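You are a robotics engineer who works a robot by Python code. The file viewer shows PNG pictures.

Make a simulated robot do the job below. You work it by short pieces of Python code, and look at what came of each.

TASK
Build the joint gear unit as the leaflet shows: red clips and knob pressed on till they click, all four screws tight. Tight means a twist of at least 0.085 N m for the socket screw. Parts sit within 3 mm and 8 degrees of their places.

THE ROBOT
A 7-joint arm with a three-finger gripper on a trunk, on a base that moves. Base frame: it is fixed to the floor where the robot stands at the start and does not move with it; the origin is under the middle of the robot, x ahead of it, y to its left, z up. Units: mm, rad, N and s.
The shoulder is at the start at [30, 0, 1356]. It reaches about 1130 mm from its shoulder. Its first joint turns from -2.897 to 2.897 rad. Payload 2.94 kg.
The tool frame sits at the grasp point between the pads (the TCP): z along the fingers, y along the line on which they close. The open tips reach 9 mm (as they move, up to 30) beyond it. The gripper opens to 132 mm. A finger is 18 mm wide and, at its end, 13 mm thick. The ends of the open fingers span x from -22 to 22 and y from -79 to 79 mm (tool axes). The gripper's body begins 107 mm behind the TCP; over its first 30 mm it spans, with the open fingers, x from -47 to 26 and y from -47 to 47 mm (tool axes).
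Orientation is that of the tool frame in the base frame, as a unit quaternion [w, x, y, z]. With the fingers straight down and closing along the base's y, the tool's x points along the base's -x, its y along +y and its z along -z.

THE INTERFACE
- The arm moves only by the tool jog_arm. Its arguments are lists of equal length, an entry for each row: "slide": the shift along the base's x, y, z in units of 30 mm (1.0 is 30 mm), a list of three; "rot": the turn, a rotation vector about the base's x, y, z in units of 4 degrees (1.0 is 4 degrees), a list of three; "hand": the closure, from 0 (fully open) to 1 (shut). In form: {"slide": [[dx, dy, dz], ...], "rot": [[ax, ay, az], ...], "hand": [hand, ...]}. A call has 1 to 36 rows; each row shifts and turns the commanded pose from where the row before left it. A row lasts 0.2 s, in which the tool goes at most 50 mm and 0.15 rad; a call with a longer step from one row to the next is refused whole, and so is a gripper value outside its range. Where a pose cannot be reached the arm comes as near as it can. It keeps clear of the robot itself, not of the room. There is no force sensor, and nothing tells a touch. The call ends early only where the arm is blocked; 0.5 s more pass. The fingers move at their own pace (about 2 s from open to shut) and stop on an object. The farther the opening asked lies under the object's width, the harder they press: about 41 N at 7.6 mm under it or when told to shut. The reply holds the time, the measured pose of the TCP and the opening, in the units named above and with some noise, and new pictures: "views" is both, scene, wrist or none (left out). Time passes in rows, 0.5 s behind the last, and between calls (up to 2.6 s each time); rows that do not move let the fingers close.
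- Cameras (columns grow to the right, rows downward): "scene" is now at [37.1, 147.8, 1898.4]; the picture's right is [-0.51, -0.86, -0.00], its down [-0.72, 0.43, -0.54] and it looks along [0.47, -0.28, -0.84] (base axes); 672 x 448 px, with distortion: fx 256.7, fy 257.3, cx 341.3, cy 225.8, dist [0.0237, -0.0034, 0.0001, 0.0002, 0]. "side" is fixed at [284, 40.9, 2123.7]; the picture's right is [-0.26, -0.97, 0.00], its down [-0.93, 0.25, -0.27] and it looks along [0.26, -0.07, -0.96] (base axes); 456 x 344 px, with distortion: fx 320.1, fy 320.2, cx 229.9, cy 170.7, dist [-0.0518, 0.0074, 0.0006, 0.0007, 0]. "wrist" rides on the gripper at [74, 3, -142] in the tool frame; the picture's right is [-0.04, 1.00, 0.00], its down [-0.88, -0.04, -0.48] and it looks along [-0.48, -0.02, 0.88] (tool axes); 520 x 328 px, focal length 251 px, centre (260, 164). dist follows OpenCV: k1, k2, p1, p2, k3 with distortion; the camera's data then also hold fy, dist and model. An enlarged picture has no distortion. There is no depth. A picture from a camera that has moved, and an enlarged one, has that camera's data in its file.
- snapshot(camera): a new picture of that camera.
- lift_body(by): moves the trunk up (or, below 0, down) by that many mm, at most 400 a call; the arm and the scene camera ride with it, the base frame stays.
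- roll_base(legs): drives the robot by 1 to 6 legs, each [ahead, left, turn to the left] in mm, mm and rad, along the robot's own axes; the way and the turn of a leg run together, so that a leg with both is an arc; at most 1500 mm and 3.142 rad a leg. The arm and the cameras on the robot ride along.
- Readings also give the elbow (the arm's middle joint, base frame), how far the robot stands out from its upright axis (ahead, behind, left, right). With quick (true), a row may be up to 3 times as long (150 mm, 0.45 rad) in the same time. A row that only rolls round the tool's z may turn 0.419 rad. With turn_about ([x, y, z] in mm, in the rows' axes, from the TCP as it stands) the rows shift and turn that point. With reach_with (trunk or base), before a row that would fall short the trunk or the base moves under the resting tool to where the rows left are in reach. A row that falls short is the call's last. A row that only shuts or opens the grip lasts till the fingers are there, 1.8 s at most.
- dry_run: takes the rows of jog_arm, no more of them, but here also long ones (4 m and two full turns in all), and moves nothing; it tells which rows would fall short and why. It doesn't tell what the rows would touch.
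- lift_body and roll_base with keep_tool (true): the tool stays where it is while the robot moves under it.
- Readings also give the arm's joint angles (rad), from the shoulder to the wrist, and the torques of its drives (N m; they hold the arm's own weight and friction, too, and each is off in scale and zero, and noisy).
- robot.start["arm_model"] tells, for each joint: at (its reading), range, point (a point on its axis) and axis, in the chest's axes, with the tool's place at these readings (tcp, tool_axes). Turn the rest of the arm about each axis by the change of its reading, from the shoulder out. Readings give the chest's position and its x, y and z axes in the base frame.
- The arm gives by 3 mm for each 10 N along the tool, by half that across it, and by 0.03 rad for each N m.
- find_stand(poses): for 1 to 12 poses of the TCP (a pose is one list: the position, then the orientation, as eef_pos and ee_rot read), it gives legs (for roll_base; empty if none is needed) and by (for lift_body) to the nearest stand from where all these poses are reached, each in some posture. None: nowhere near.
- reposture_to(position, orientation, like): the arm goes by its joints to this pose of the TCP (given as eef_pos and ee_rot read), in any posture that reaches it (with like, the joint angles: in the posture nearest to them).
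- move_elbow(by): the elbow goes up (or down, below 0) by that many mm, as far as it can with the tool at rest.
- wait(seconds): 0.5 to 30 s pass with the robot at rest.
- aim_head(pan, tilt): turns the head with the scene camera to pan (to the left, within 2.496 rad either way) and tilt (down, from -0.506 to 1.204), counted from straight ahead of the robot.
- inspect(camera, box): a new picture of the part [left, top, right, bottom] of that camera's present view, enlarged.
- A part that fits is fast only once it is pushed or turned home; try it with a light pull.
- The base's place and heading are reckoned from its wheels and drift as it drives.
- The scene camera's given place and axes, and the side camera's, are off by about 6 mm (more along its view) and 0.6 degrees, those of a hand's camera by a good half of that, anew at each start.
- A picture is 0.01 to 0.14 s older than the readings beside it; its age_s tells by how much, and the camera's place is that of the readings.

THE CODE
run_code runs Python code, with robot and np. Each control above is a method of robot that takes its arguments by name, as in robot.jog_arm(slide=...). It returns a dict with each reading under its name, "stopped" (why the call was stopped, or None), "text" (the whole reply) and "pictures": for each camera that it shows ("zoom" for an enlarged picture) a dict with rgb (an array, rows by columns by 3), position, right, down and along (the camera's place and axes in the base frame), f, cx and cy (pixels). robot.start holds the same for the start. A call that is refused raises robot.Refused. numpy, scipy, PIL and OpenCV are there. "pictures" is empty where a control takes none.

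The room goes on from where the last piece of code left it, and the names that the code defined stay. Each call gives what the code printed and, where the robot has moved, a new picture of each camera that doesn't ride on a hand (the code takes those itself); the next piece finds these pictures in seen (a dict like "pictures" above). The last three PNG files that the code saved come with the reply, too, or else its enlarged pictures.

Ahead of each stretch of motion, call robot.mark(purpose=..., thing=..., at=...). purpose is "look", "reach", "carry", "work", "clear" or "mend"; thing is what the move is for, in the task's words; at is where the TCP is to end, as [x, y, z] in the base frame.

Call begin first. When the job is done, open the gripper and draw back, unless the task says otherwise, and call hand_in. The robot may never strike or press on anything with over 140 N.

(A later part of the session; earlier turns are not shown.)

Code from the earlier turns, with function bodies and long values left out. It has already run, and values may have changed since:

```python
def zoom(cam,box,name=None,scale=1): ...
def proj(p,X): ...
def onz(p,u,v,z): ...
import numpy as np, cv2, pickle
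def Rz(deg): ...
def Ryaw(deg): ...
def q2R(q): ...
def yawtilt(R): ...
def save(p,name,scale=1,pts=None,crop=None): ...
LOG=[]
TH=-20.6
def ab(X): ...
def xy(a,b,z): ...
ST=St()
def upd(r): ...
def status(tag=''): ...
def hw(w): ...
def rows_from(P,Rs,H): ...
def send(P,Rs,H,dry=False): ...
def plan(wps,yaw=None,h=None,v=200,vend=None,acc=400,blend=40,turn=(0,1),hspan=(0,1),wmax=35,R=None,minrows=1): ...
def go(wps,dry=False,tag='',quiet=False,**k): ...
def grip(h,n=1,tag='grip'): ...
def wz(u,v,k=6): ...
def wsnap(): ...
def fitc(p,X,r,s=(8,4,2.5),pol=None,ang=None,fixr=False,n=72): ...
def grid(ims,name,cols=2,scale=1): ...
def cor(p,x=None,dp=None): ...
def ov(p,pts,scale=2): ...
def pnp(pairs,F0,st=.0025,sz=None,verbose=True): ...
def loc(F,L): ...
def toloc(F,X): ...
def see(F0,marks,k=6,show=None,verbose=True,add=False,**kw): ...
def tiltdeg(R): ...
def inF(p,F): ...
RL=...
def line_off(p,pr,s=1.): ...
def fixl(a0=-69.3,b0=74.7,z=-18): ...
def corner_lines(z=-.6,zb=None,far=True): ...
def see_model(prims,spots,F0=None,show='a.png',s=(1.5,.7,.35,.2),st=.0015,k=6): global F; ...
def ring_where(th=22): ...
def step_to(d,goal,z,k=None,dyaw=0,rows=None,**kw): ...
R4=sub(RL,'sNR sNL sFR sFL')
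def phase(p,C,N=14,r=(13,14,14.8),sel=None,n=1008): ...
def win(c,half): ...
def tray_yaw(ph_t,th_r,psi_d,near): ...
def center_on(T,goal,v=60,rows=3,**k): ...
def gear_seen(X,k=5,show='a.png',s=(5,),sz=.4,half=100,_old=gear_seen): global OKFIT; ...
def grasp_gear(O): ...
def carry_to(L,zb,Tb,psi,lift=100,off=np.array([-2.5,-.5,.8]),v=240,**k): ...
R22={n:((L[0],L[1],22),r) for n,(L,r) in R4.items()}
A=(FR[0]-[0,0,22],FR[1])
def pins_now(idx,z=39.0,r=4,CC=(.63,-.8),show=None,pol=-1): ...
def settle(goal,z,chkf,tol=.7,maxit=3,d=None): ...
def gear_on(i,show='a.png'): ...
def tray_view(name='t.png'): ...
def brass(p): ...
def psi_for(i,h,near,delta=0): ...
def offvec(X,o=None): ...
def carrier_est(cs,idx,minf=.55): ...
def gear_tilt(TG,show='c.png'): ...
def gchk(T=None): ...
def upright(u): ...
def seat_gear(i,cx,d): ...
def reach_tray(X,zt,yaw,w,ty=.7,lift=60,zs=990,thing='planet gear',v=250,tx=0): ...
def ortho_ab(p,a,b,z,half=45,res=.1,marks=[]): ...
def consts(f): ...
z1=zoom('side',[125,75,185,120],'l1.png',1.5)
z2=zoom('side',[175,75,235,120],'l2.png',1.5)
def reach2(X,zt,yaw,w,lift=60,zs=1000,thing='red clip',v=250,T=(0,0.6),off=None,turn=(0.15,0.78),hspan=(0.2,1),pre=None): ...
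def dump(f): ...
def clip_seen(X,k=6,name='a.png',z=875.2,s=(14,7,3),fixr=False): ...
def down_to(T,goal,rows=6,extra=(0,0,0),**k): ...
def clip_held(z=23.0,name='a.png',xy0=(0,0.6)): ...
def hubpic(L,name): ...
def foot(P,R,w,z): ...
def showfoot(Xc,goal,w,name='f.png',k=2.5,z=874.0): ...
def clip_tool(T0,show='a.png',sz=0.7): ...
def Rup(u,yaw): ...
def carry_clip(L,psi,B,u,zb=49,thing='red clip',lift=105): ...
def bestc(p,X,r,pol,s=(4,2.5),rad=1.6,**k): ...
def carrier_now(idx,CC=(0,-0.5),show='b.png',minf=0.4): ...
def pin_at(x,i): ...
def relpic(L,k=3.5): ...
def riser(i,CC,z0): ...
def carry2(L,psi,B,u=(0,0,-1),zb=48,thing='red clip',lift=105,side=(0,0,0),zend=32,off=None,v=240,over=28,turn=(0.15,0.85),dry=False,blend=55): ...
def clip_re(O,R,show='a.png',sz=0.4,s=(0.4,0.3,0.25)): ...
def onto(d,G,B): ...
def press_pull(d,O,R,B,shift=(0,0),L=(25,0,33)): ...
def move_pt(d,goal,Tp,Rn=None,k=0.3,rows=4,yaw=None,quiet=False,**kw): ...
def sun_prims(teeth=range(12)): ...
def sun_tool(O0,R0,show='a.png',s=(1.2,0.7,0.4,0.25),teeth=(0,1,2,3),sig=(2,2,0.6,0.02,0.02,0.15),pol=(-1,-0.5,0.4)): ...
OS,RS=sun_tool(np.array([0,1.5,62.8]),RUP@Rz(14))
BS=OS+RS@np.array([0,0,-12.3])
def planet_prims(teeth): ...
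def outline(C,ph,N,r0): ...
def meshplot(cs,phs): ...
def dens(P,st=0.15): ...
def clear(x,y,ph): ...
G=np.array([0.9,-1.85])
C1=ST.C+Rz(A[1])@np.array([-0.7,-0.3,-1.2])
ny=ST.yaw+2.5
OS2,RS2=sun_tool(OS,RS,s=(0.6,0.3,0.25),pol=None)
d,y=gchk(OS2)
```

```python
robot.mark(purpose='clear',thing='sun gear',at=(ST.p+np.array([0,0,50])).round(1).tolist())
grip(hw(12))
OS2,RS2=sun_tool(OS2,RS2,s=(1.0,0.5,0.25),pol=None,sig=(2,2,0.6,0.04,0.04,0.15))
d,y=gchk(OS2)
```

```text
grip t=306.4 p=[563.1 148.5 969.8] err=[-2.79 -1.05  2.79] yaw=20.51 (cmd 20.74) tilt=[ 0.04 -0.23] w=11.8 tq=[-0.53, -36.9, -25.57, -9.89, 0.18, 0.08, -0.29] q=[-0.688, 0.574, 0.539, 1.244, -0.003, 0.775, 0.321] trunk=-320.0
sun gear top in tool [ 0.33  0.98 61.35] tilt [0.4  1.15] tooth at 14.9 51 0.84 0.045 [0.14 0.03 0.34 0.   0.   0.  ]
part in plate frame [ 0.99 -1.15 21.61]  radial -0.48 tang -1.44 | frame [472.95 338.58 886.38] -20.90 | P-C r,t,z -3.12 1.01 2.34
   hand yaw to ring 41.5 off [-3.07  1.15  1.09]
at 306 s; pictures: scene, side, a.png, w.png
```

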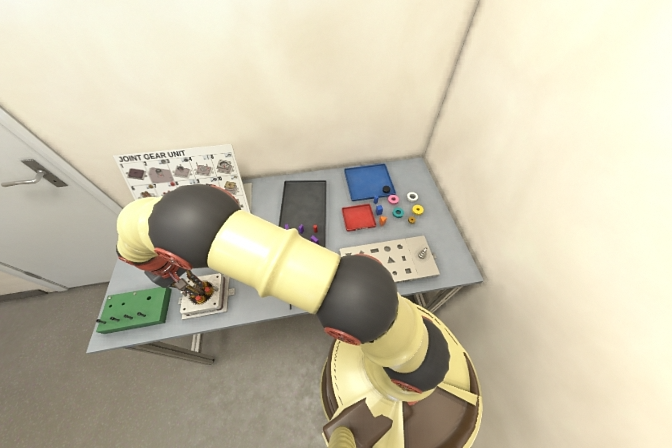

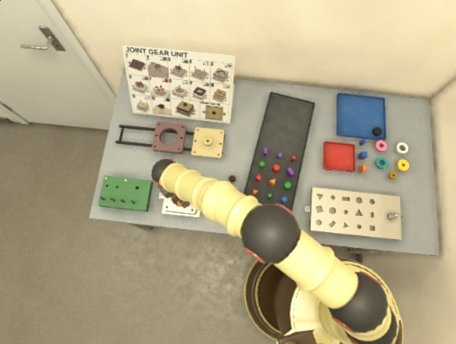

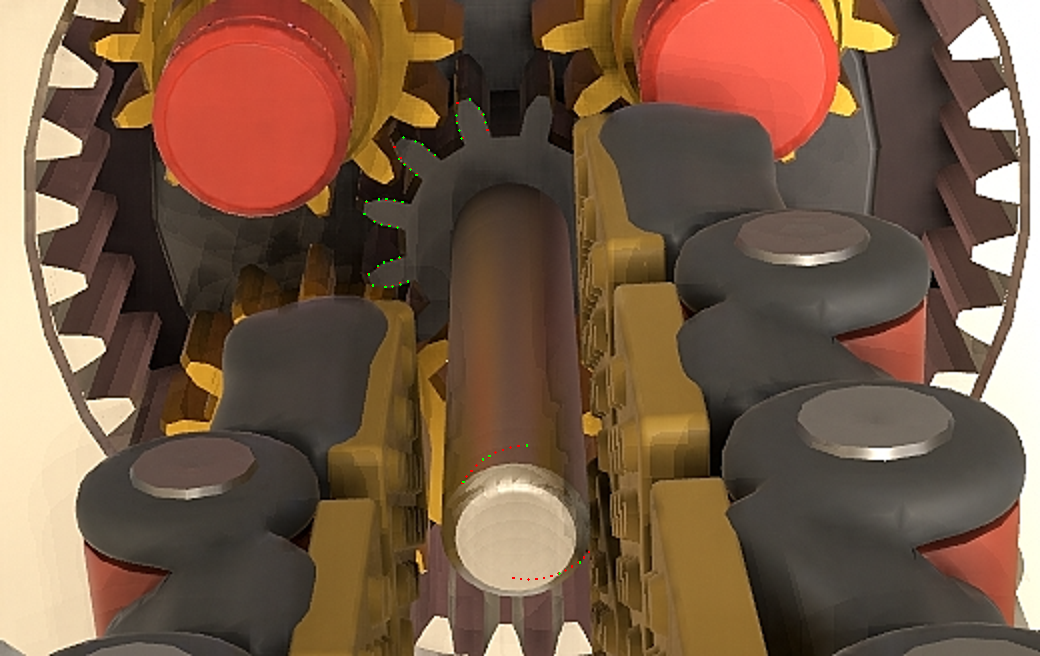

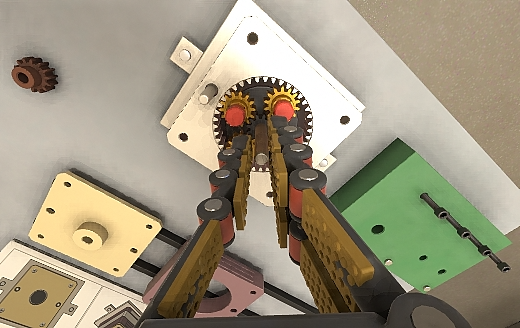

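```python
print(type(LOG[0]), LOG[0].keys() if isinstance(LOG[0],dict) else len(LOG[0]))
for i,r in enumerate(LOG):
    if r['grip_width']>105 and i>5:
        print(i,r['clock'],ab(np.array(r['eef_pos'])).round(1),'yaw-TH %.1f'%(yawtilt(q2R(r['ee_rot']))[0]-TH),r['grip_width'],r.get('robot x, y, heading'))
pd=robot.snapshot(camera='side')['pictures']['side']
u,v=proj(pd,xy(716,350,890))[0]; print(u,v)
z=zoom('side',[int(u-45),int(v-30),int(u+45),int(v+35)],'a.png',2)
ps=robot.snapshot(camera='scene')['pictures']['scene']
u,v=proj(ps,xy(716,350,890))[0]; print(u,v)
z=zoom('scene',[int(u-60),int(v-40),int(u+60),int(v+40)],'b.png',1.5)
```

```text
<class 'dict'> dict_keys(['stopped', 'text', 'clock', 'eef_pos', 'ee_rot', 'grip_width', 'joint angles', 'joint torques', 'elbow', 'trunk travel left (down, up)', 'robot x, y, heading', 'stands out', 'chest position', 'chest axes', 'head pan, tilt'])
45 78.8 [715.1 590.7 948.3] yaw-TH -0.1 131.8 [111.8, -39.6, -0.005]
46 81.0 [716.6 589.9 889.2] yaw-TH -0.1 131.8 [111.8, -39.6, -0.005]
47 82.2 [716.4 589.5 888.6] yaw-TH -0.4 123.7 [111.8, -39.6, -0.005]
48 86.8 [473.  339.5 969.7] yaw-TH -0.5 123.7 [111.8, -39.6, -0.005]
49 88.3 [474.3 341.7 956.9] yaw-TH -0.5 123.7 [111.8, -39.6, -0.005]
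50 90.2 [473.6 338.1 942.5] yaw-TH -0.5 123.7 [111.8, -39.6, -0.005]
51 92.5 [475.  338.7 902.7] yaw-TH 0.1 123.7 [111.8, -39.6, -0.005]
52 93.2 [474.9 339.4 901.7] yaw-TH -0.1 123.7 [111.8, -39.6, -0.005]
53 94.0 [475.6 341.  900.7] yaw-TH -0.1 123.7 [111.8, -39.6, -0.005]
54 95.3 [476.2 340.7 900.8] yaw-TH -0.3 123.7 [111.8, -39.5, -0.005]
55 96.7 [473.6 339.1 901.3] yaw-TH -0.5 123.7 [111.8, -39.6, -0.005]
56 97.6 [474.5 340.1 899.5] yaw-TH -0.4 132.0 [111.8, -39.6, -0.005]
57 99.3 [ 473.4  339.7 1000.5] yaw-TH -0.4 132.0 [111.8, -39.6, -0.005]
58 101.7 [ 464.7   87.6 1001.4] yaw-TH -0.5 132.0 [8.5, -273.1, -0.013]
190.24997705962895 139.53346817654776
206.68101343842676 236.57573184862622
at 306 s; pictures: a.png, b.png
```

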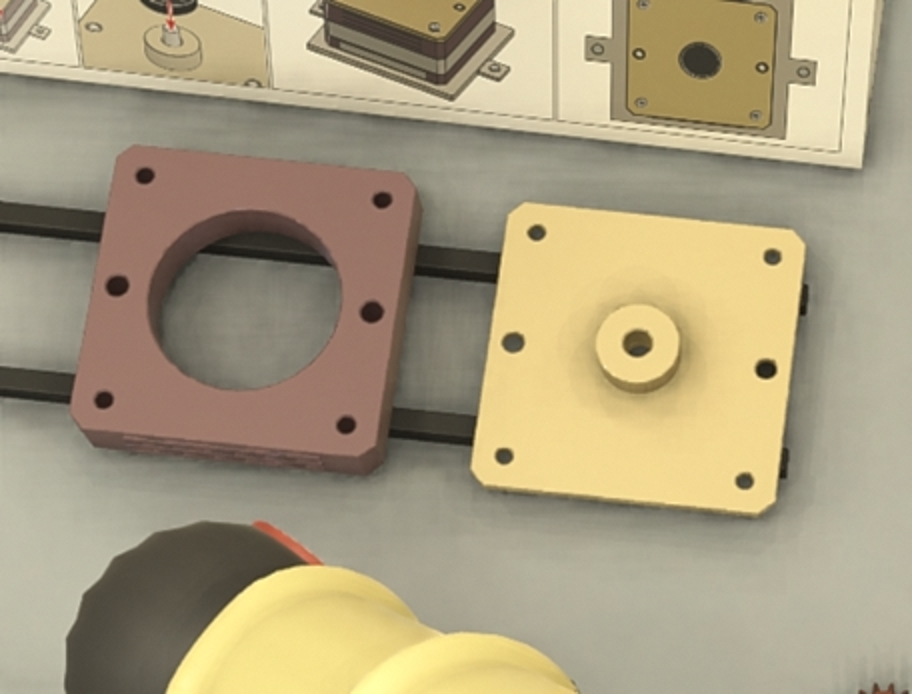

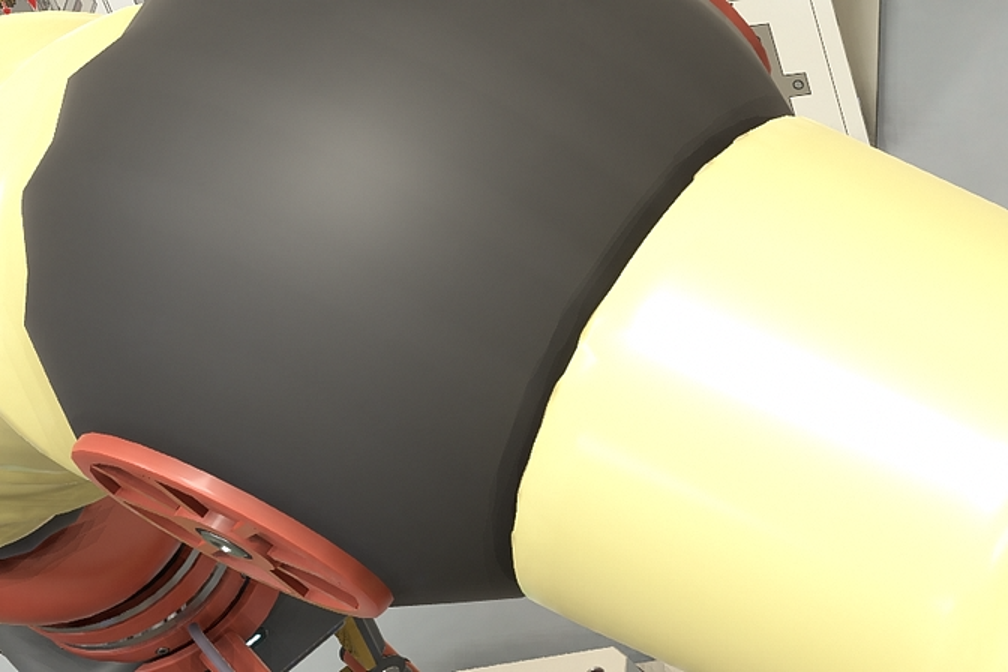

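```python
SPX=xy(716,428,0)
robot.mark(purpose='reach',thing='spacer',at=np.r_[SPX[:2],958].round(1).tolist())
tgt=xy(716,198,958)-np.array([-4.3,-1,2])
wps=[ST.C+np.array([0,0,52]),np.r_[tgt[:2],1000],tgt]
P,Rs,H,yy=plan(wps,yaw=TH,R=Ryaw(TH),h=0.0,turn=(0.25,0.85),hspan=(0.0,0.9),v=200,acc=250,blend=25)
print(len(P)); print(np.array([np.r_[p-ST.C,(1-h)*132] for p,h in zip(P,H)]).round(0)[:8])
r=robot.dry_run(**rows_from(P,Rs,H)); print(r['text'][:200])
```

```text
13
[[   0.    0.    6.  132.]
 [   0.    0.   21.  132.]
 [   4.   -4.   45.  132.]
 [  25.  -30.   49.  132.]
 [  50.  -60.   47.  132.]
 [  75.  -90.   44.  132.]
 [ 100. -120.   41.  132.]
 [ 125. -150.   39.  132.]]
every row is in reach
at 306 s; pictures: scene, side
```

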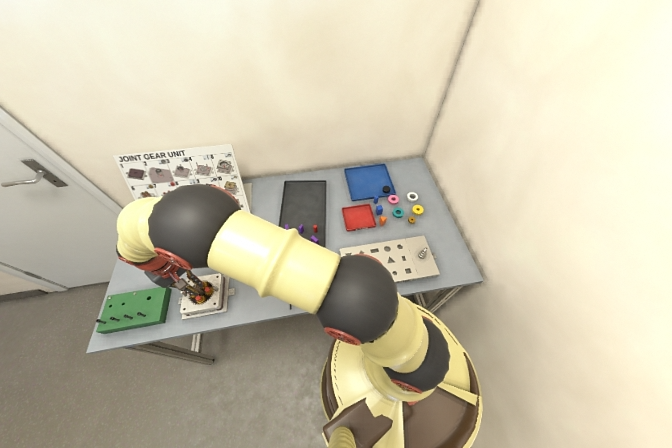

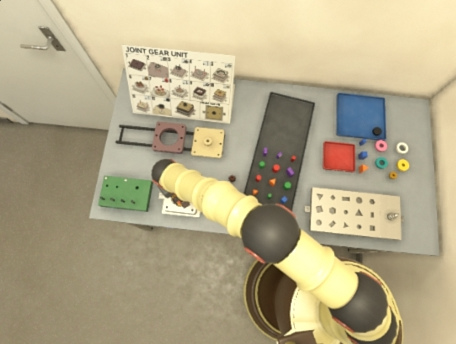

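```python
P=[ST.C.copy()]*2+list(P); Rs=[ST.CR.copy()]*2+list(Rs); H=[0.0]*2+list(H)
send(P,Rs,H); ST.yaw=yy; status()
def roll(da,db):
    b0=np.array(ST.r['robot x, y, heading'],float); C0=ST.C.copy(); R0=ST.CR.copy(); p0=ST.p.copy()
    v=Rz(-np.degrees(b0[2]))@xy(da,db,0)
    r=robot.roll_base(legs=[[float(v[0]),float(v[1]),0.0]]); upd(r)
    b1=np.array(r['robot x, y, heading'],float); dth=np.degrees(b1[2]-b0[2])
    ST.C=Rz(dth)@(C0-np.r_[b0[:2],0])+np.r_[b1[:2],0]; ST.CR=Rz(dth)@R0; ST.yaw+=dth
    print('stopped',r['stopped'],b0,b1,ab(np.r_[b1[:2],0])); status()
roll(0,230)
W=wsnap(); save(W,'w.png',2)
```

```text
t=311.7 p=[741.4 -67.2 959.9] err=[-2.78 -1.62  3.9 ] yaw=-20.73 (cmd -20.60) tilt=[ 0.11 -0.02] w=132.0 tq=[-1.75, -39.44, -26.7, -11.54, 0.05, 0.1, -0.28] q=[-0.293, 0.749, 0.45, 1.058, 0.0, 0.878, 0.648] trunk=-320.0
stopped None [   8.6  -272.9    -0.01] [ 91.9  -55.9   -0.01] [105.69 -19.99   0.  ]
 t=314.1 p=[822.6 147.7 958.5] err=[-4.26 -5.93  2.5 ] yaw=-20.73 (cmd -20.43) tilt=[ 0.11 -0.02] w=132.0 tq=[-0.55, -40.2, -26.79, -10.92, 0.23, -0.07, -0.32] q=[-0.293, 0.747, 0.452, 1.059, 0.0, 0.876, 0.646] trunk=-320.0
at 314 s; pictures: scene, side, w.png
```

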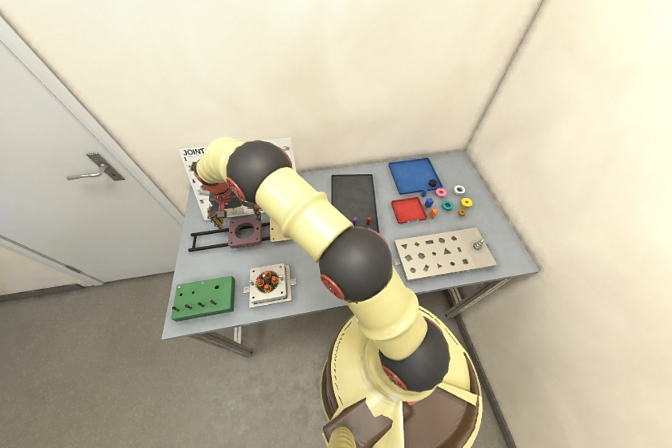

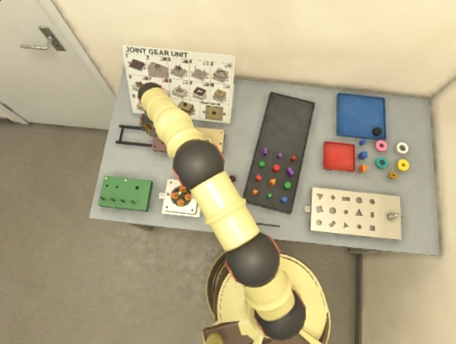

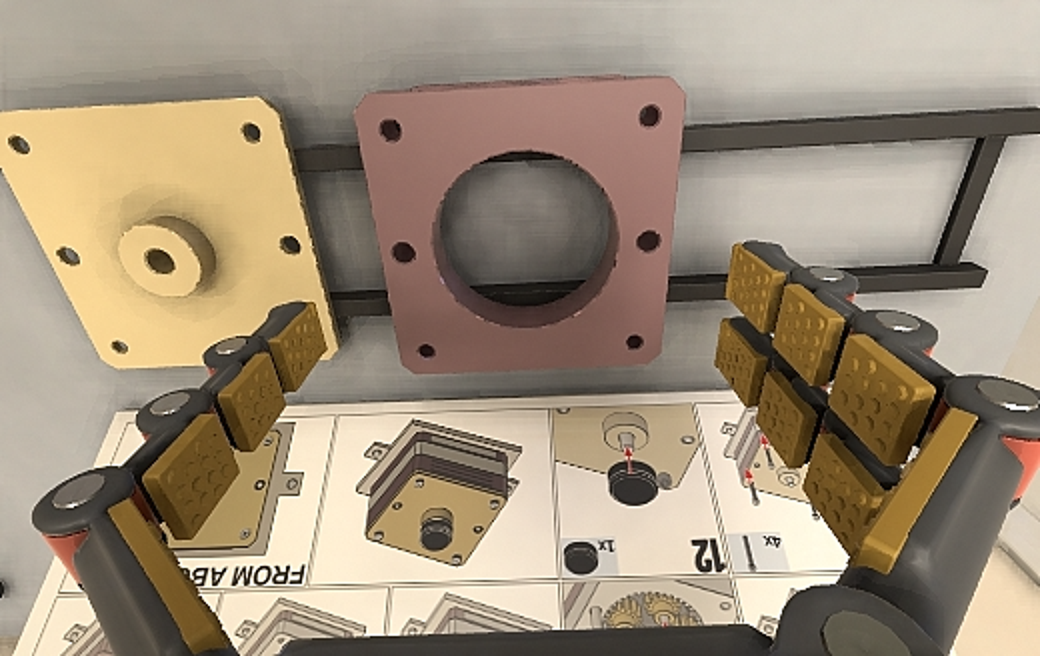

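```python
ST.C=ST.p-np.array([-3.2,-1.8,3.0]); ST.yaw=TH; ST.CR=Ryaw(TH)
print(R22,R4,RL)
M4={k:((L[0],L[1],0),r) for k,(L,r) in R22.items()}
FS=see((xy(716,428,899.5),TH),M4,show='a.png',ch=0.8,s0=3)
print(ab(FS[0]),FS[1]-TH, [round(c['r'],2) for L,c in ST.prs])
Ts=ST.W['Rt'].T@(FS[0]-ST.W['P']); print('in tool',Ts)
z1=wz(222,235,4); z2=wz(262,50,3)
grid([z1,z2],'g.png',1,1.7)
```

```text
{'sNR': ((-49, -49, 22), 4.4), 'sNL': ((-49, 49, 22), 4.4), 'sFR': ((49, -49, 22), 4.4), 'sFL': ((49, 49, 22), 4.4)} {'sNR': ((-49, -49, 0), 4.4), 'sNL': ((-49, 49, 0), 4.4), 'sFR': ((49, -49, 0), 4.4), 'sFL': ((49, 49, 0), 4.4)} {'sNR': ((-49, -49, 0), 4.4), 'sNL': ((-49, 49, 0), 4.4), 'dR': ((0, -52, 0), 5.3), 'dL': ((0, 52, 0), 5.3), 'sFR': ((49, -49, 0), 4.4), 'sFL': ((49, 49, 0), 4.4)}
   sNR None dropped
   sNL None dropped
   sFR None dropped
   sFL None dropped
Traceback (most recent call last):
  File "code163", line 4, in <module>
    FS=see((xy(716,428,899.5),TH),M4,show='a.png',ch=0.8,s0=3)
  File "code29", line 16, in see
    if show: grid(ims,show,4)
             ~~~~^^^^^^^^^^^^
ValueError: max() iterable argument is empty
at 314 s; pictures: 1299_zoom.png, 1300_zoom.png, 1301_zoom.png
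```

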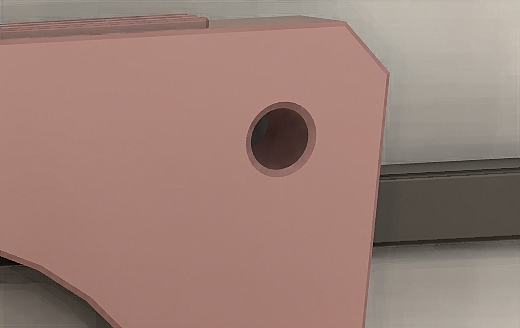

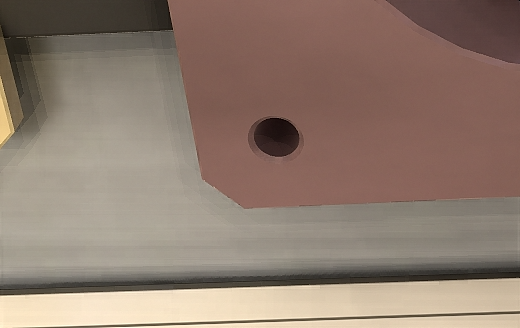

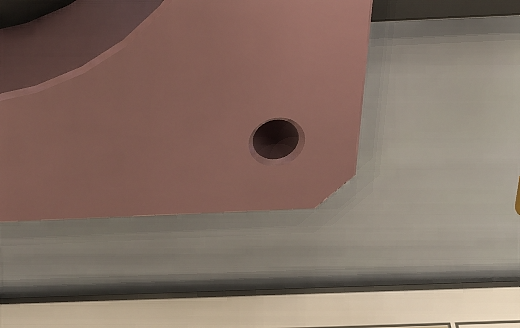

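```python
H6={'sNR':(-49,-49,3.6),'sNL':(-49,49,3.6),'sFR':(49,-49,3.6),'sFL':(49,49,3.6),'dR':(0,-52,4.5),'dL':(0,52,4.5)}
def blob(p,X,r,rad=7):
    g=np.arange(-rad-r-2,rad+r+2,0.2); xx,yy=np.meshgrid(g,g)
    U=proj(p,np.c_[xx.ravel()+X[0],yy.ravel()+X[1],np.full(xx.size,X[2])]).astype(np.float32).reshape(len(g),len(g),2)
    I=cv2.remap(p['rgb'].astype(np.float32).sum(2),U[...,0],U[...,1],cv2.INTER_LINEAR,borderMode=cv2.BORDER_REPLICATE)
    n=int((r+1.8)/0.2); k=np.hypot(*np.meshgrid(np.arange(-n,n+1),np.arange(-n,n+1)))*0.2
    K=(k<r)&(k>r-1.5); K2=(k>r+0.2)&(k<r+1.7); K=K2/K2.sum()-K/K.sum()
    S=cv2.filter2D(np.log(I+20),-1,K.astype(np.float32)); S[np.hypot(xx,yy)>rad]=-9
    i=np.unravel_index(S.argmax(),S.shape); return np.array([X[0]+xx[i],X[1]+yy[i],X[2]])
def holes_pose(F0,holes=H6,z=0.0,ch=0.8,rad=6,show='a.png',st=0.0025,minf=0.6,pol=1,verbose=True):
    W=cor(wsnap()); prs=[]; ims=[]
    for n,(x_,y_,r) in holes.items():
        X=loc(F0,(x_,y_,z-ch)); u,v=proj(W,X)[0]
        if not(8<u<512 and 8<v<320): continue
        p=cor(wz(u,v,6)); X=blob(p,X,r,rad)
        c=fitc(p,X,r,s=(5,3,2.5),pol=pol)
        good=c is not None and c['frac']>minf and abs(c['r']-r)<0.22
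        if verbose and not good: print('  ',n,'dropped',None if c is None else (round(c['r'],2),round(c['frac'],2)))
        if good: prs.append(((x_,y_,z-ch),c))
        if c is not None:
            u,v=c['uv']*2; ims.append(ov(p,[(c['E'],'lime' if good else 'red')],2).crop((u-130,v-130,u+130,v+130)))
    if show and ims: grid(ims,show,3)
    Fn=pnp(prs,F0[:2],st=st,verbose=verbose); ST.W=W; ST.prs=prs
    return Fn
FS=holes_pose((xy(716,428,899.5),TH))
print(ab(FS[0]),FS[1]-TH, [round(c['r'],2) for L,c in ST.prs])
Ts=ST.W['Rt'].T@(FS[0]-ST.W['P']); print('in tool',Ts)
FC=holes_pose((xy(716,267,883),TH),show='b.png')
print(ab(FC[0]),FC[1]-TH, [round(c['r'],2) for L,c in ST.prs])
z1=wz(222,235,4); z2=wz(262,50,3)
grid([z1,z2],'g.png',1,1.7)
```

```text
frame [713.2  430.76 897.45] yaw -20.72 tilt mrad [-0.04  3.01] res px 0.0675
[713.2  430.76 897.45] -0.11510056524759449 [np.float64(3.56), np.float64(3.56), np.float64(3.55), np.float64(3.55), np.float64(4.45), np.float64(4.44)]
in tool [ 4.61  2.68 61.5 ]
   sFR dropped (np.float64(3.35), np.float64(0.44))
   sFL dropped (np.float64(3.2), np.float64(0.29))
   dR dropped (np.float64(4.59), np.float64(0.49))
frame [712.92 270.69 879.7 ] yaw -20.63 tilt mrad [-0.  0.] res px 0.0
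[712.92 270.69 879.7 ] -0.03317521398409795 [np.float64(3.54), np.float64(4.43)]
at 314 s; pictures: a.png, b.png, g.png
```

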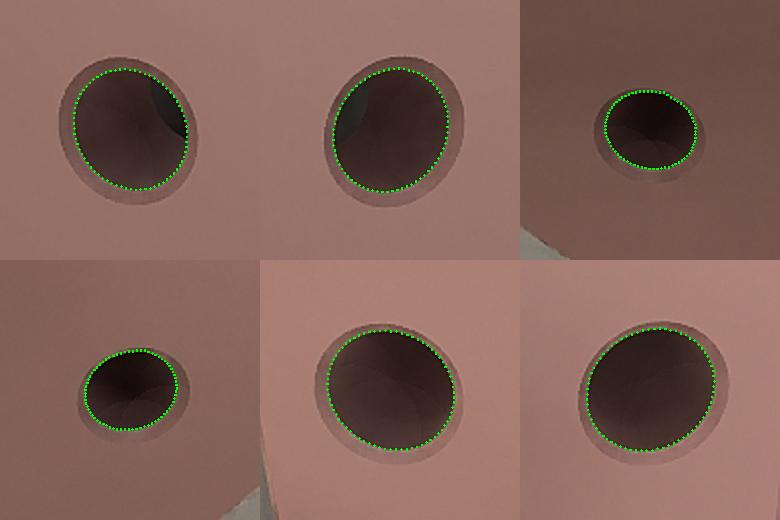

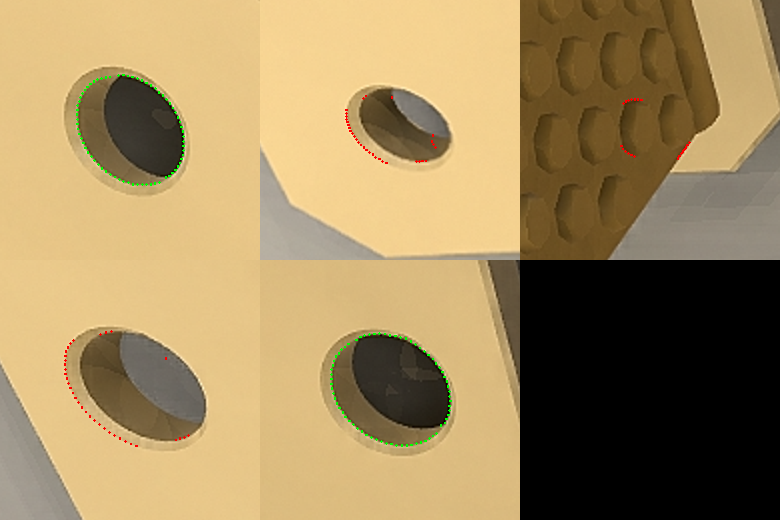

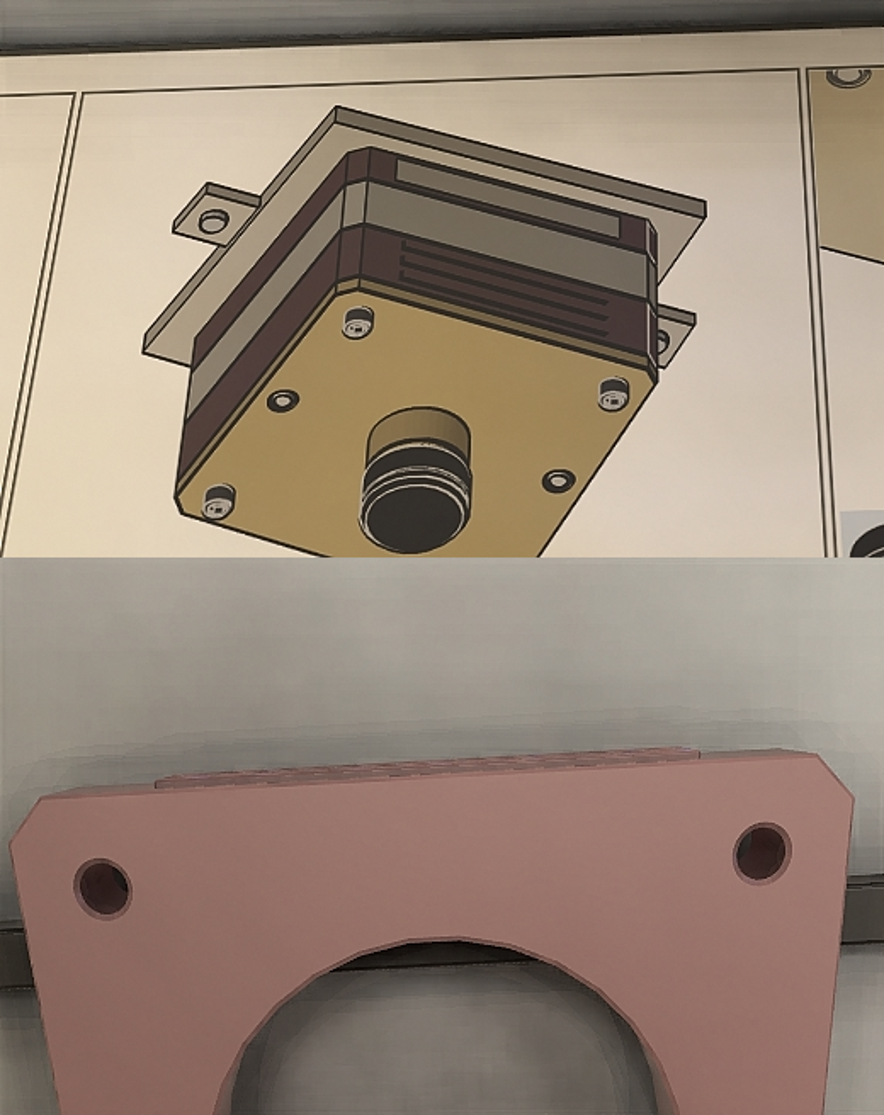

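```python
robot.mark(purpose='reach',thing='spacer',at=(FS[0]+np.array([0,0,-7])).round(1).tolist())
dd=ST.CR@(Ts-np.array([0,0,-7.0]))+np.array([0.2,0.3,0.8])
go([ST.C+np.r_[dd[:2],dd[2]*0.45],ST.C+dd],v=110,blend=12,yaw=FS[1],R=Ryaw(FS[1]))
FS=holes_pose(FS,rad=4,show=None)
Ts=ST.W['Rt'].T@(FS[0]-ST.W['P']); print('in tool',Ts)
save(ST.W,'w.png',2)
```

```text
t=315.5 p=[821.5 152.7 891.3] err=[-1.13 -1.23  3.5 ] yaw=-20.73 (cmd -20.72) tilt=[ 0.11 -0.02] w=132.0 tq=[-1.2, -40.59, -26.4, -10.07, 0.13, 0.1, -0.34] q=[-0.3, 0.845, 0.473, 1.016, 0.0, 0.799, 0.654] trunk=-320.0
frame [714.37 430.65 897.85] yaw -20.68 tilt mrad [-0.88  2.07] res px 0.1025
in tool [ 0.73 -0.98 -6.93]
at 315 s; pictures: scene, side, w.png
```

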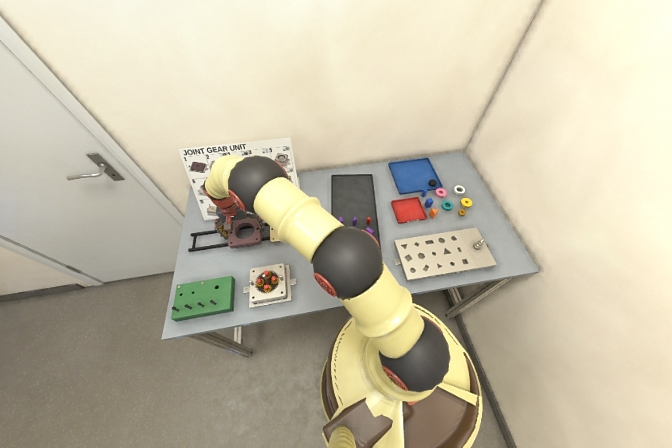

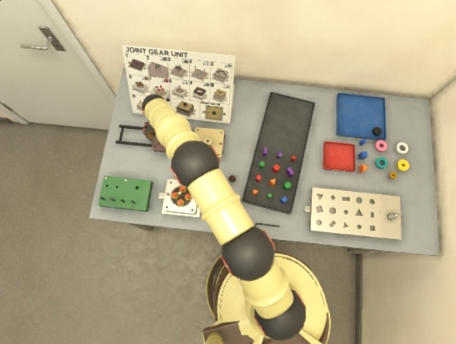

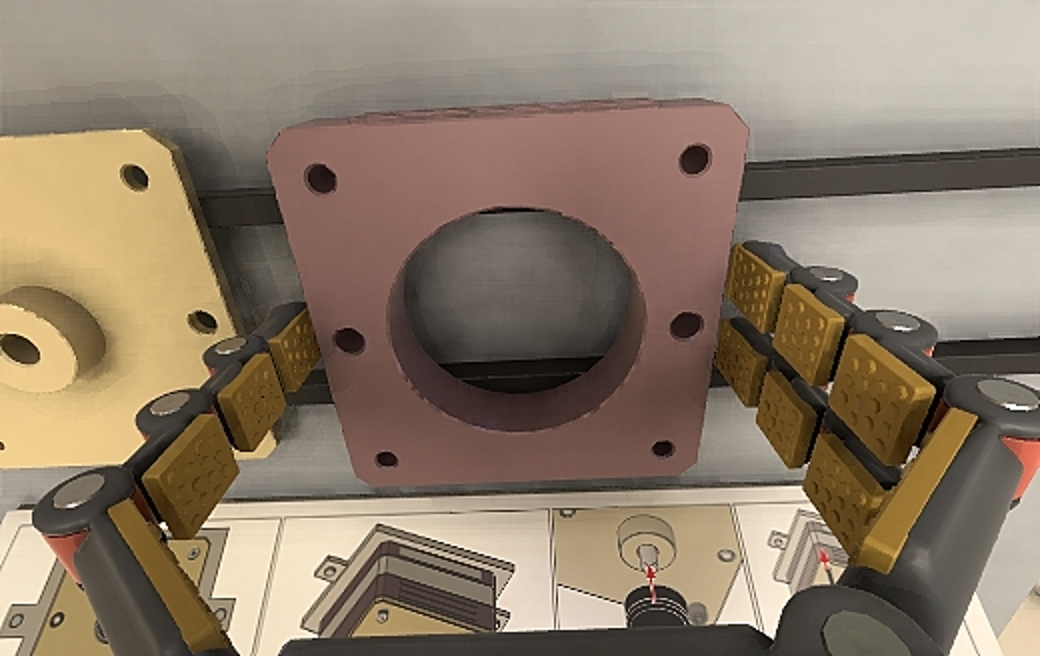

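```python
grip(hw(114))
FS=holes_pose(FS,rad=4,show=None,st=0.03)
def in_tool(Fx):
    W=ST.W; O=W['Rt'].T@(Fx[0]-W['P']); R=W['Rt'].T@Fx[2]
    print('in tool',O.round(2),'tilt',tiltdeg(R),'turn %.2f'%(Fx[1]-yawtilt(W['Rt'])[0])); return O,R
OP,RP=in_tool(FS)
for f in [corner_lines,see_model,ring_where,pnp,loc,toloc,inF,fixl]: dump(f)
```

```text
grip t=316.5 p=[821.6 152.4 891.5] err=[-1.03 -1.53  3.7 ] yaw=-20.73 (cmd -20.72) tilt=[0. 0.] w=123.6 tq=[-1.07, -41.21, -24.97, -9.46, 0.53, -0.29, -0.69] q=[-0.3, 0.848, 0.471, 1.014, -0.003, 0.803, 0.656] trunk=-320.0
frame [713.94 431.71 897.87] yaw -20.69 tilt mrad [-1.85  1.6 ] res px 0.09
in tool [ 1.37  0.27 -6.77] tilt [-0.08 -0.01] turn 0.07
corner_lines : (1, -1) get_iter: load_fast_and_clear:s swap: build_list:0 swap: get_iter: for_iter:to L2 =>s
 dict 'l' -61.4 s 56.6 op* z build_tuple:3 -57 s 61 op* z build_tuple:3 -0.707 s 0.707 op* 0 build_tuple:3 1 14 ('t', 'a', 'b', 'out', 'pol', 'n') call_kw:6 list_append: jump_backward:to L1 end_for: pop_top:
 =>L
 =>s
 zb pop_jump_if_none:to L5 L (1, -1) get_iter: load_fast_and_clear:s swap: build_list:0 swap: get_iter: for_iter:to L4 =>s
 dict 'l' -62 s 46 op* zb build_tuple:3 -62 s 54 op* zb build_tuple:3 (-1, 0, 0) 1 14 ('t', 'a', 'b', 'out', 'pol', 'n') call_kw:6 list_append: jump_backward:to L3 end_for: pop_top:
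 swap: =>s
 op+= =>L
 far to_bool: pop_jump_if_false:to L6 L dict 'l' 62 -40 z build_tuple:3 62 40 z build_tuple:3 (1, 0, 0) 1 40 ('t', 'a', 'b', 'out', 'pol', 'n') call_kw:6 build_list:1 op+= =>L
 L return_value: swap: pop_top:
 swap: =>s
 reraise: swap: pop_top:
 swap: =>s
 reraise: 

see_model : F0 copy: to_bool: pop_jump_if_true:to L1 pop_top:
 A =>F0
 cor wsnap call:0 call:1 store_fast_load_fast:W, W ST store_attr:W
 spots get_iter: load_fast_and_clear:L swap: build_list:0 swap: get_iter: for_iter:to L3 =>L
 cor wz build_list:0 proj W loc F0, L call:2 call:2 0 binary_subscr: list_extend: k list_append: call_intrinsic_1:INTRINSIC_LIST_TO_TUPLE call_function_ex: call:1 list_append: jump_backward:to L2 end_for: pop_top:
 =>pics
 =>L
 fitmodel pics, prims F0 0 binary_subscr: Rz F0 1 binary_subscr: call:1 2 2 1.5 st, st 0.01 build_tuple:6 s, show 1 3 ('sig', 's', 'show', 'scale', 'cols') call_kw:9 unpack_sequence: store_fast_store_fast:O, R =>inf
 O np .degrees|self np .arctan2|self R (1, 0) binary_subscr: R (0, 0) binary_subscr: call:2 call:1 R build_tuple:3 store_global:F
 print 'frame' ab O call:1 '%.2f' F 1 binary_subscr: op% 'tilt' tiltdeg R call:1 inf 'inl' binary_subscr: inf 'rms' binary_subscr: inf 'n' binary_subscr: call:8 pop_top:
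 F return_value: swap: pop_top:
 swap: =>L
 reraise: 

ring_where : (1, -1) get_iter: load_fast_and_clear:s swap: build_list:0 swap: get_iter: for_iter:to L2 =>s
 tool2 F OR RR np .array|self 0 s 52 op* th unary_negative: build_list:3 call:1 op@ op+ call:2 list_append: jump_backward:to L1 end_for: pop_top:
 swap: =>s
 unpack_sequence: store_fast_store_fast:a, b a, b op+ 2 op/ =>c
 np .degrees|self np .arctan2|self a, b op- 0 binary_subscr: unary_negative: a, b op- 1 binary_subscr: call:2 call:1 =>an
 F 2 binary_subscr: .T ST .W 'Rt' binary_subscr: op@ RR op@ =>Rl
 print 'holes' a, b 'centre' c 'turn %.2f' an op% 'tilt' tiltdeg Rl call:1 'off' offtrue call:0 call:10 pop_top:
 c, an build_tuple:2 return_value: swap: pop_top:
 swap: =>s
 reraise: 

pnp : F0 unpack_sequence: store_deref:O0 store_deref:y0 O0 y0 build_tuple:2 <code object fr at 0x7f10fc6b9370, file "<string>", line 5> make_function: set_function_attribute:closure store_deref:fr fr pairs st sz build_tuple:4 <code object f at 0x55978a602350, file "<string>", line 6> make_function: set_function_attribute:closure =>f
 least_squares f np .zeros|self 6 call:1 build_list:0 (1, 1, 1, 1, 0.01, 0.01) list_extend: ('x_scale',) call_kw:3 =>o
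 fr o .x call:1 unpack_sequence: store_fast_store_fast:O, R verbose to_bool: pop_jump_if_false:to L1 print 'frame' ab O call:1 'yaw %.2f' y0 o .x 3 binary_subscr: op+ op% 'tilt mrad' o .x 4 None binary_slice: 1000 op* 'res px' np .abs|self o .fun None 2 len pairs call:1 op* binary_slice: call:1 .max|self call:0 .round|self 2 call:1 0.25 op* call:7 pop_top:
 O y0 o .x 3 binary_subscr: op+ R build_tuple:3 return_value: 

loc : F 0 binary_subscr: Rz F 1 binary_subscr: call:1 np .array|self L float call:2 op@ op+ return_value: 

toloc : len F call:1 2 compare_op:bool(>) pop_jump_if_false:to L1 F 2 binary_subscr: jump_forward:to L2 Rz F 1 binary_subscr: call:1 .T np .asarray|self X call:1 F 0 binary_subscr: op- op@ return_value: 

inF : dict cor p call:1 call:1 =>q
 len F call:1 2 compare_op:bool(>) pop_jump_if_false:to L1 F 2 binary_subscr: jump_forward:to L2 Rz F 1 binary_subscr: call:1 =>R
 R .T q 'position' binary_subscr: F 0 binary_subscr: op- op@ q 'position' store_subscr: ('right', 'down', 'along') get_iter: for_iter:to L4 store_fast_load_fast:k, R .T q, k binary_subscr: op@ q, k store_subscr: jump_backward:to L3 end_for: pop_top:
 q return_value: 

fixl : dict 'l' a0 -72 z build_tuple:3 a0 -50 z build_tuple:3 (-1, 0, 0) -1 ('t', 'a', 'b', 'out', 'pol') call_kw:5 dict 'l' a0 72 z build_tuple:3 a0 50 z build_tuple:3 (-1, 0, 0) -1 ('t', 'a', 'b', 'out', 'pol') call_kw:5 dict 'l' -67 b0 unary_negative: z build_tuple:3 -58 b0 unary_negative: z build_tuple:3 (0, -1, 0) -1 12 ('t', 'a', 'b', 'out', 'pol', 'n') call_kw:6 dict 'l' -67 b0, z build_tuple:3 -58 b0, z build_tuple:3 (0, 1, 0) -1 12 ('t', 'a', 'b', 'out', 'pol', 'n') call_kw:6 build_list:4 return_value:
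at 316 s; pictures: scene, side, 1331_zoom.png, 1332_zoom.png, 1333_zoom.png
```

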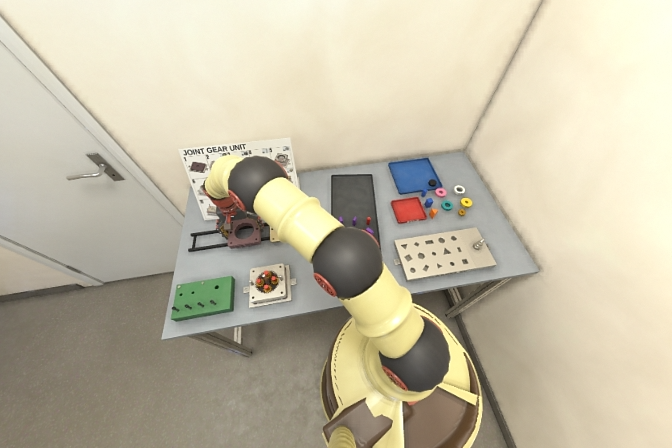

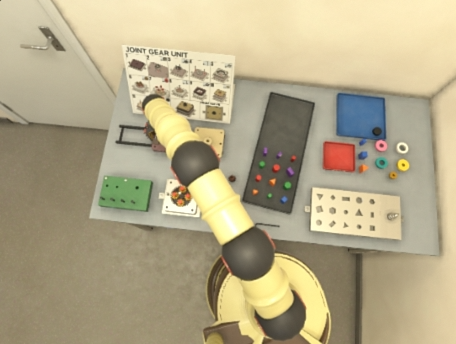

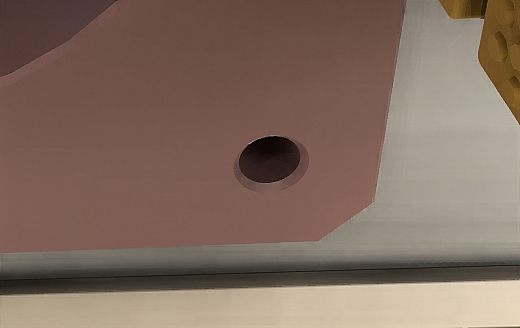

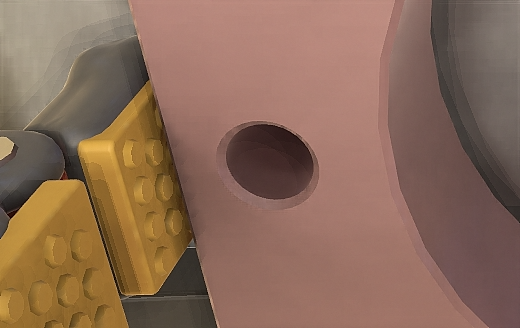

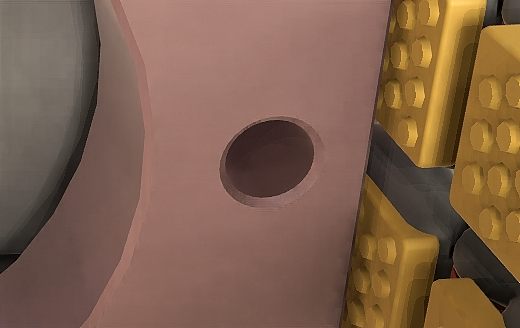

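```python
A=(xy(472.3,341.0,885.6),A[1]); OFFM=np.array([-2.0,0.5,1.5])
BP=OP+RP@np.array([0,0,-24.0])
carry2((0.4,-0.5),0,BP,(0,0,-1),zb=63,thing='spacer',zend=22,over=42,lift=112,v=200,blend=36)
FS=holes_pose((ST.p+ST.CR@OP,ST.yaw),rad=4,show=None,st=0.03); OP,RP=in_tool(FS)
save(ST.W,'w.png',2)
```

```text
t=319.9 p=[559.7 148.9 965.5] err=[-5.81 -3.16  3.17] yaw=-20.73 (cmd -20.76) tilt=[0. 0.] w=123.6 tq=[-1.54, -29.28, -24.93, -8.82, 0.07, 0.01, -0.36] q=[-0.45, 0.18, 0.735, 1.724, -0.003, 0.497, 0.806] trunk=-320.0
frame [469.79 337.04 972.47] yaw -20.73 tilt mrad [-1.4   2.32] res px 0.1075
in tool [ 1.37  0.27 -6.75] tilt [-0.1   0.02] turn 0.07
at 320 s; pictures: scene, side, w.png
```

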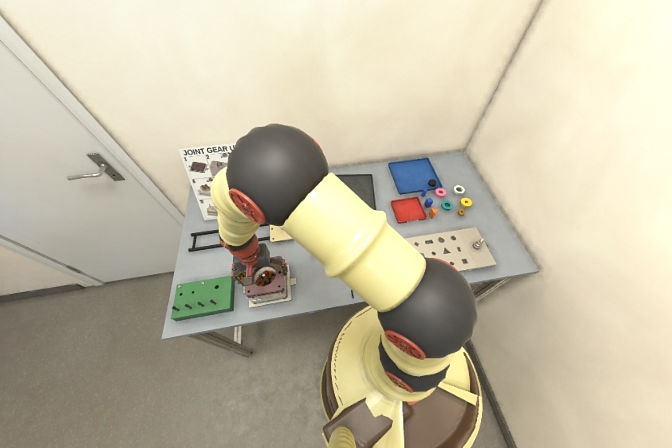

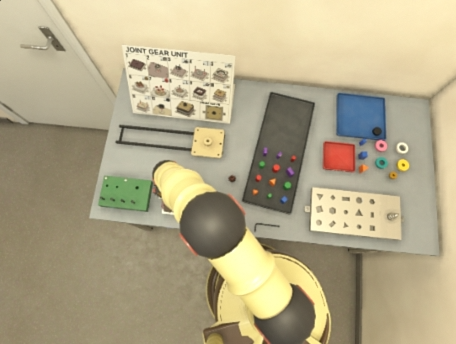

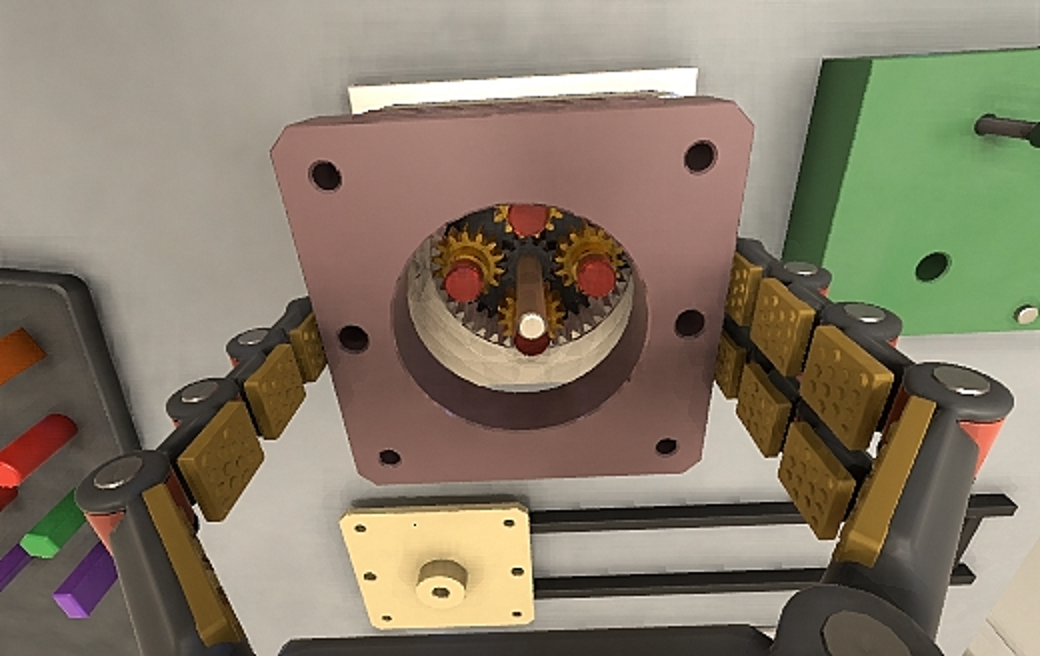

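```python
W=cor(wsnap()); ST.W=W
pc=cor(wz(265,140,4))
cl=[]
for (u,v) in [(298,138),(231.5,141.5)]:
    p=cor(wz(u,v,6)); X=onz(W,u,v,885.6+41.4)
    c=bestc(p,np.array(X).ravel(),7.5,(-1,0.6,0.3)); c=fitc(p,c['X'],7.5,s=(3,2.5),pol=(-1,0.6,0.3)); cl.append(c); print(ab(c['X']),c['r'],c['frac'])
sp=np.linalg.norm(cl[0]['X']-cl[1]['X']); mid=(cl[0]['X']+cl[1]['X'])/2
mid=W['position']+(mid-W['position'])*52/sp; print('spacing',sp,'mid',ab(mid))
o=ortho_ab(pc,*ab(mid)[:2],mid[2]-19.4,half=50,res=0.1); o.save('o.png')
grid([wz(190,52,6),wz(335,44,6)],'g.png',2)
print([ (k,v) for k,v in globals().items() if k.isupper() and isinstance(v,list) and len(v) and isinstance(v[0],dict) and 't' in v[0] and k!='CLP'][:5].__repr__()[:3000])
```

```text
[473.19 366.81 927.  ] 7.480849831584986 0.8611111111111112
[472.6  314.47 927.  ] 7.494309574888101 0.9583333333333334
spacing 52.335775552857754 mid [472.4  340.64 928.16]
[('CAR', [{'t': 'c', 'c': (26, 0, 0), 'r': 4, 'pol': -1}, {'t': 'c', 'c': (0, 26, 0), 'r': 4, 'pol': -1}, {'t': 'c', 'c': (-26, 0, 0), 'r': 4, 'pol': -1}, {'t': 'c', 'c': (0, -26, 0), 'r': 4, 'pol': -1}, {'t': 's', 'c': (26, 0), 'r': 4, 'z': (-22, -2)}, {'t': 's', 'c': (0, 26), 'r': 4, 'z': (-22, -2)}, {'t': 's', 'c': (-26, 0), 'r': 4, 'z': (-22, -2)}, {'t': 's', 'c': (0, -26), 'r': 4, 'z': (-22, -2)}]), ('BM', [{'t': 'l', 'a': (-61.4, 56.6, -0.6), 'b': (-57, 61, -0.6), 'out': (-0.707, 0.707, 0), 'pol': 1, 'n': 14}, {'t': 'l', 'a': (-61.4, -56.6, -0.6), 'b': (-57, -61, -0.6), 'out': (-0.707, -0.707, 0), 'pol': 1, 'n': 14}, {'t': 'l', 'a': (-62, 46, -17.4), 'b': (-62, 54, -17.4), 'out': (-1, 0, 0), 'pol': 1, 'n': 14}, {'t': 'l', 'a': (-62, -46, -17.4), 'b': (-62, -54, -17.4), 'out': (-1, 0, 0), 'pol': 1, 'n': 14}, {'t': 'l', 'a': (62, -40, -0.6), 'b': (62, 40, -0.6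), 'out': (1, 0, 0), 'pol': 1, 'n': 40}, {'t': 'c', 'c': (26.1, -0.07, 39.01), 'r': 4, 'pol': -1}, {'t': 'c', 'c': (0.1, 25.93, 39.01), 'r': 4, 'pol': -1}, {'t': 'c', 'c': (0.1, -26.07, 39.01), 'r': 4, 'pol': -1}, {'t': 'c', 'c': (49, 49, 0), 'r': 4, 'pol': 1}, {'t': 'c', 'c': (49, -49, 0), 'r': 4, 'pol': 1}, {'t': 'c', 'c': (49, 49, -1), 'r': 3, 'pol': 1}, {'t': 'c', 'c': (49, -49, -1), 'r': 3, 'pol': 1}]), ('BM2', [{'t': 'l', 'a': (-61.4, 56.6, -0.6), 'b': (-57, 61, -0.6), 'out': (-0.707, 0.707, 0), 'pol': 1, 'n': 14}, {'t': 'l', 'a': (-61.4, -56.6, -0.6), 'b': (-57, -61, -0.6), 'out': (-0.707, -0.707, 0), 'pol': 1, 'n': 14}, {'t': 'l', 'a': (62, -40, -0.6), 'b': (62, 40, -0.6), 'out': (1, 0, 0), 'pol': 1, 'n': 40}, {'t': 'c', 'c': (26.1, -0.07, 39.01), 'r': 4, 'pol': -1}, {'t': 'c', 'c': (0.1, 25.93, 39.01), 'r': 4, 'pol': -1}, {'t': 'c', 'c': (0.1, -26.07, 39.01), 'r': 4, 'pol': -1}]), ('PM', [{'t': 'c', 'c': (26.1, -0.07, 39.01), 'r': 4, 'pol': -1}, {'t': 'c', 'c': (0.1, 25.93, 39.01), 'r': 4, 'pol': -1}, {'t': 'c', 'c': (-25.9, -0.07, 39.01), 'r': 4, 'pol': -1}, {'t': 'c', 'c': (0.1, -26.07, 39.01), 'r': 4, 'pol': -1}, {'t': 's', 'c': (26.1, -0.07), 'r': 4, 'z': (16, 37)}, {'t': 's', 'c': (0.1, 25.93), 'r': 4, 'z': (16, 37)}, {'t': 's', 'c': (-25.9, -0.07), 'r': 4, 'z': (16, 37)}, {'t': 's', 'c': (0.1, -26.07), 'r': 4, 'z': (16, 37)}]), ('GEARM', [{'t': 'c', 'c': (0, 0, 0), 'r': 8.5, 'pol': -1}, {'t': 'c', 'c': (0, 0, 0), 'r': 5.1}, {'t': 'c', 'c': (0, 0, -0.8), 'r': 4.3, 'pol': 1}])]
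at 320 s; pictures: o.png, g.png
```

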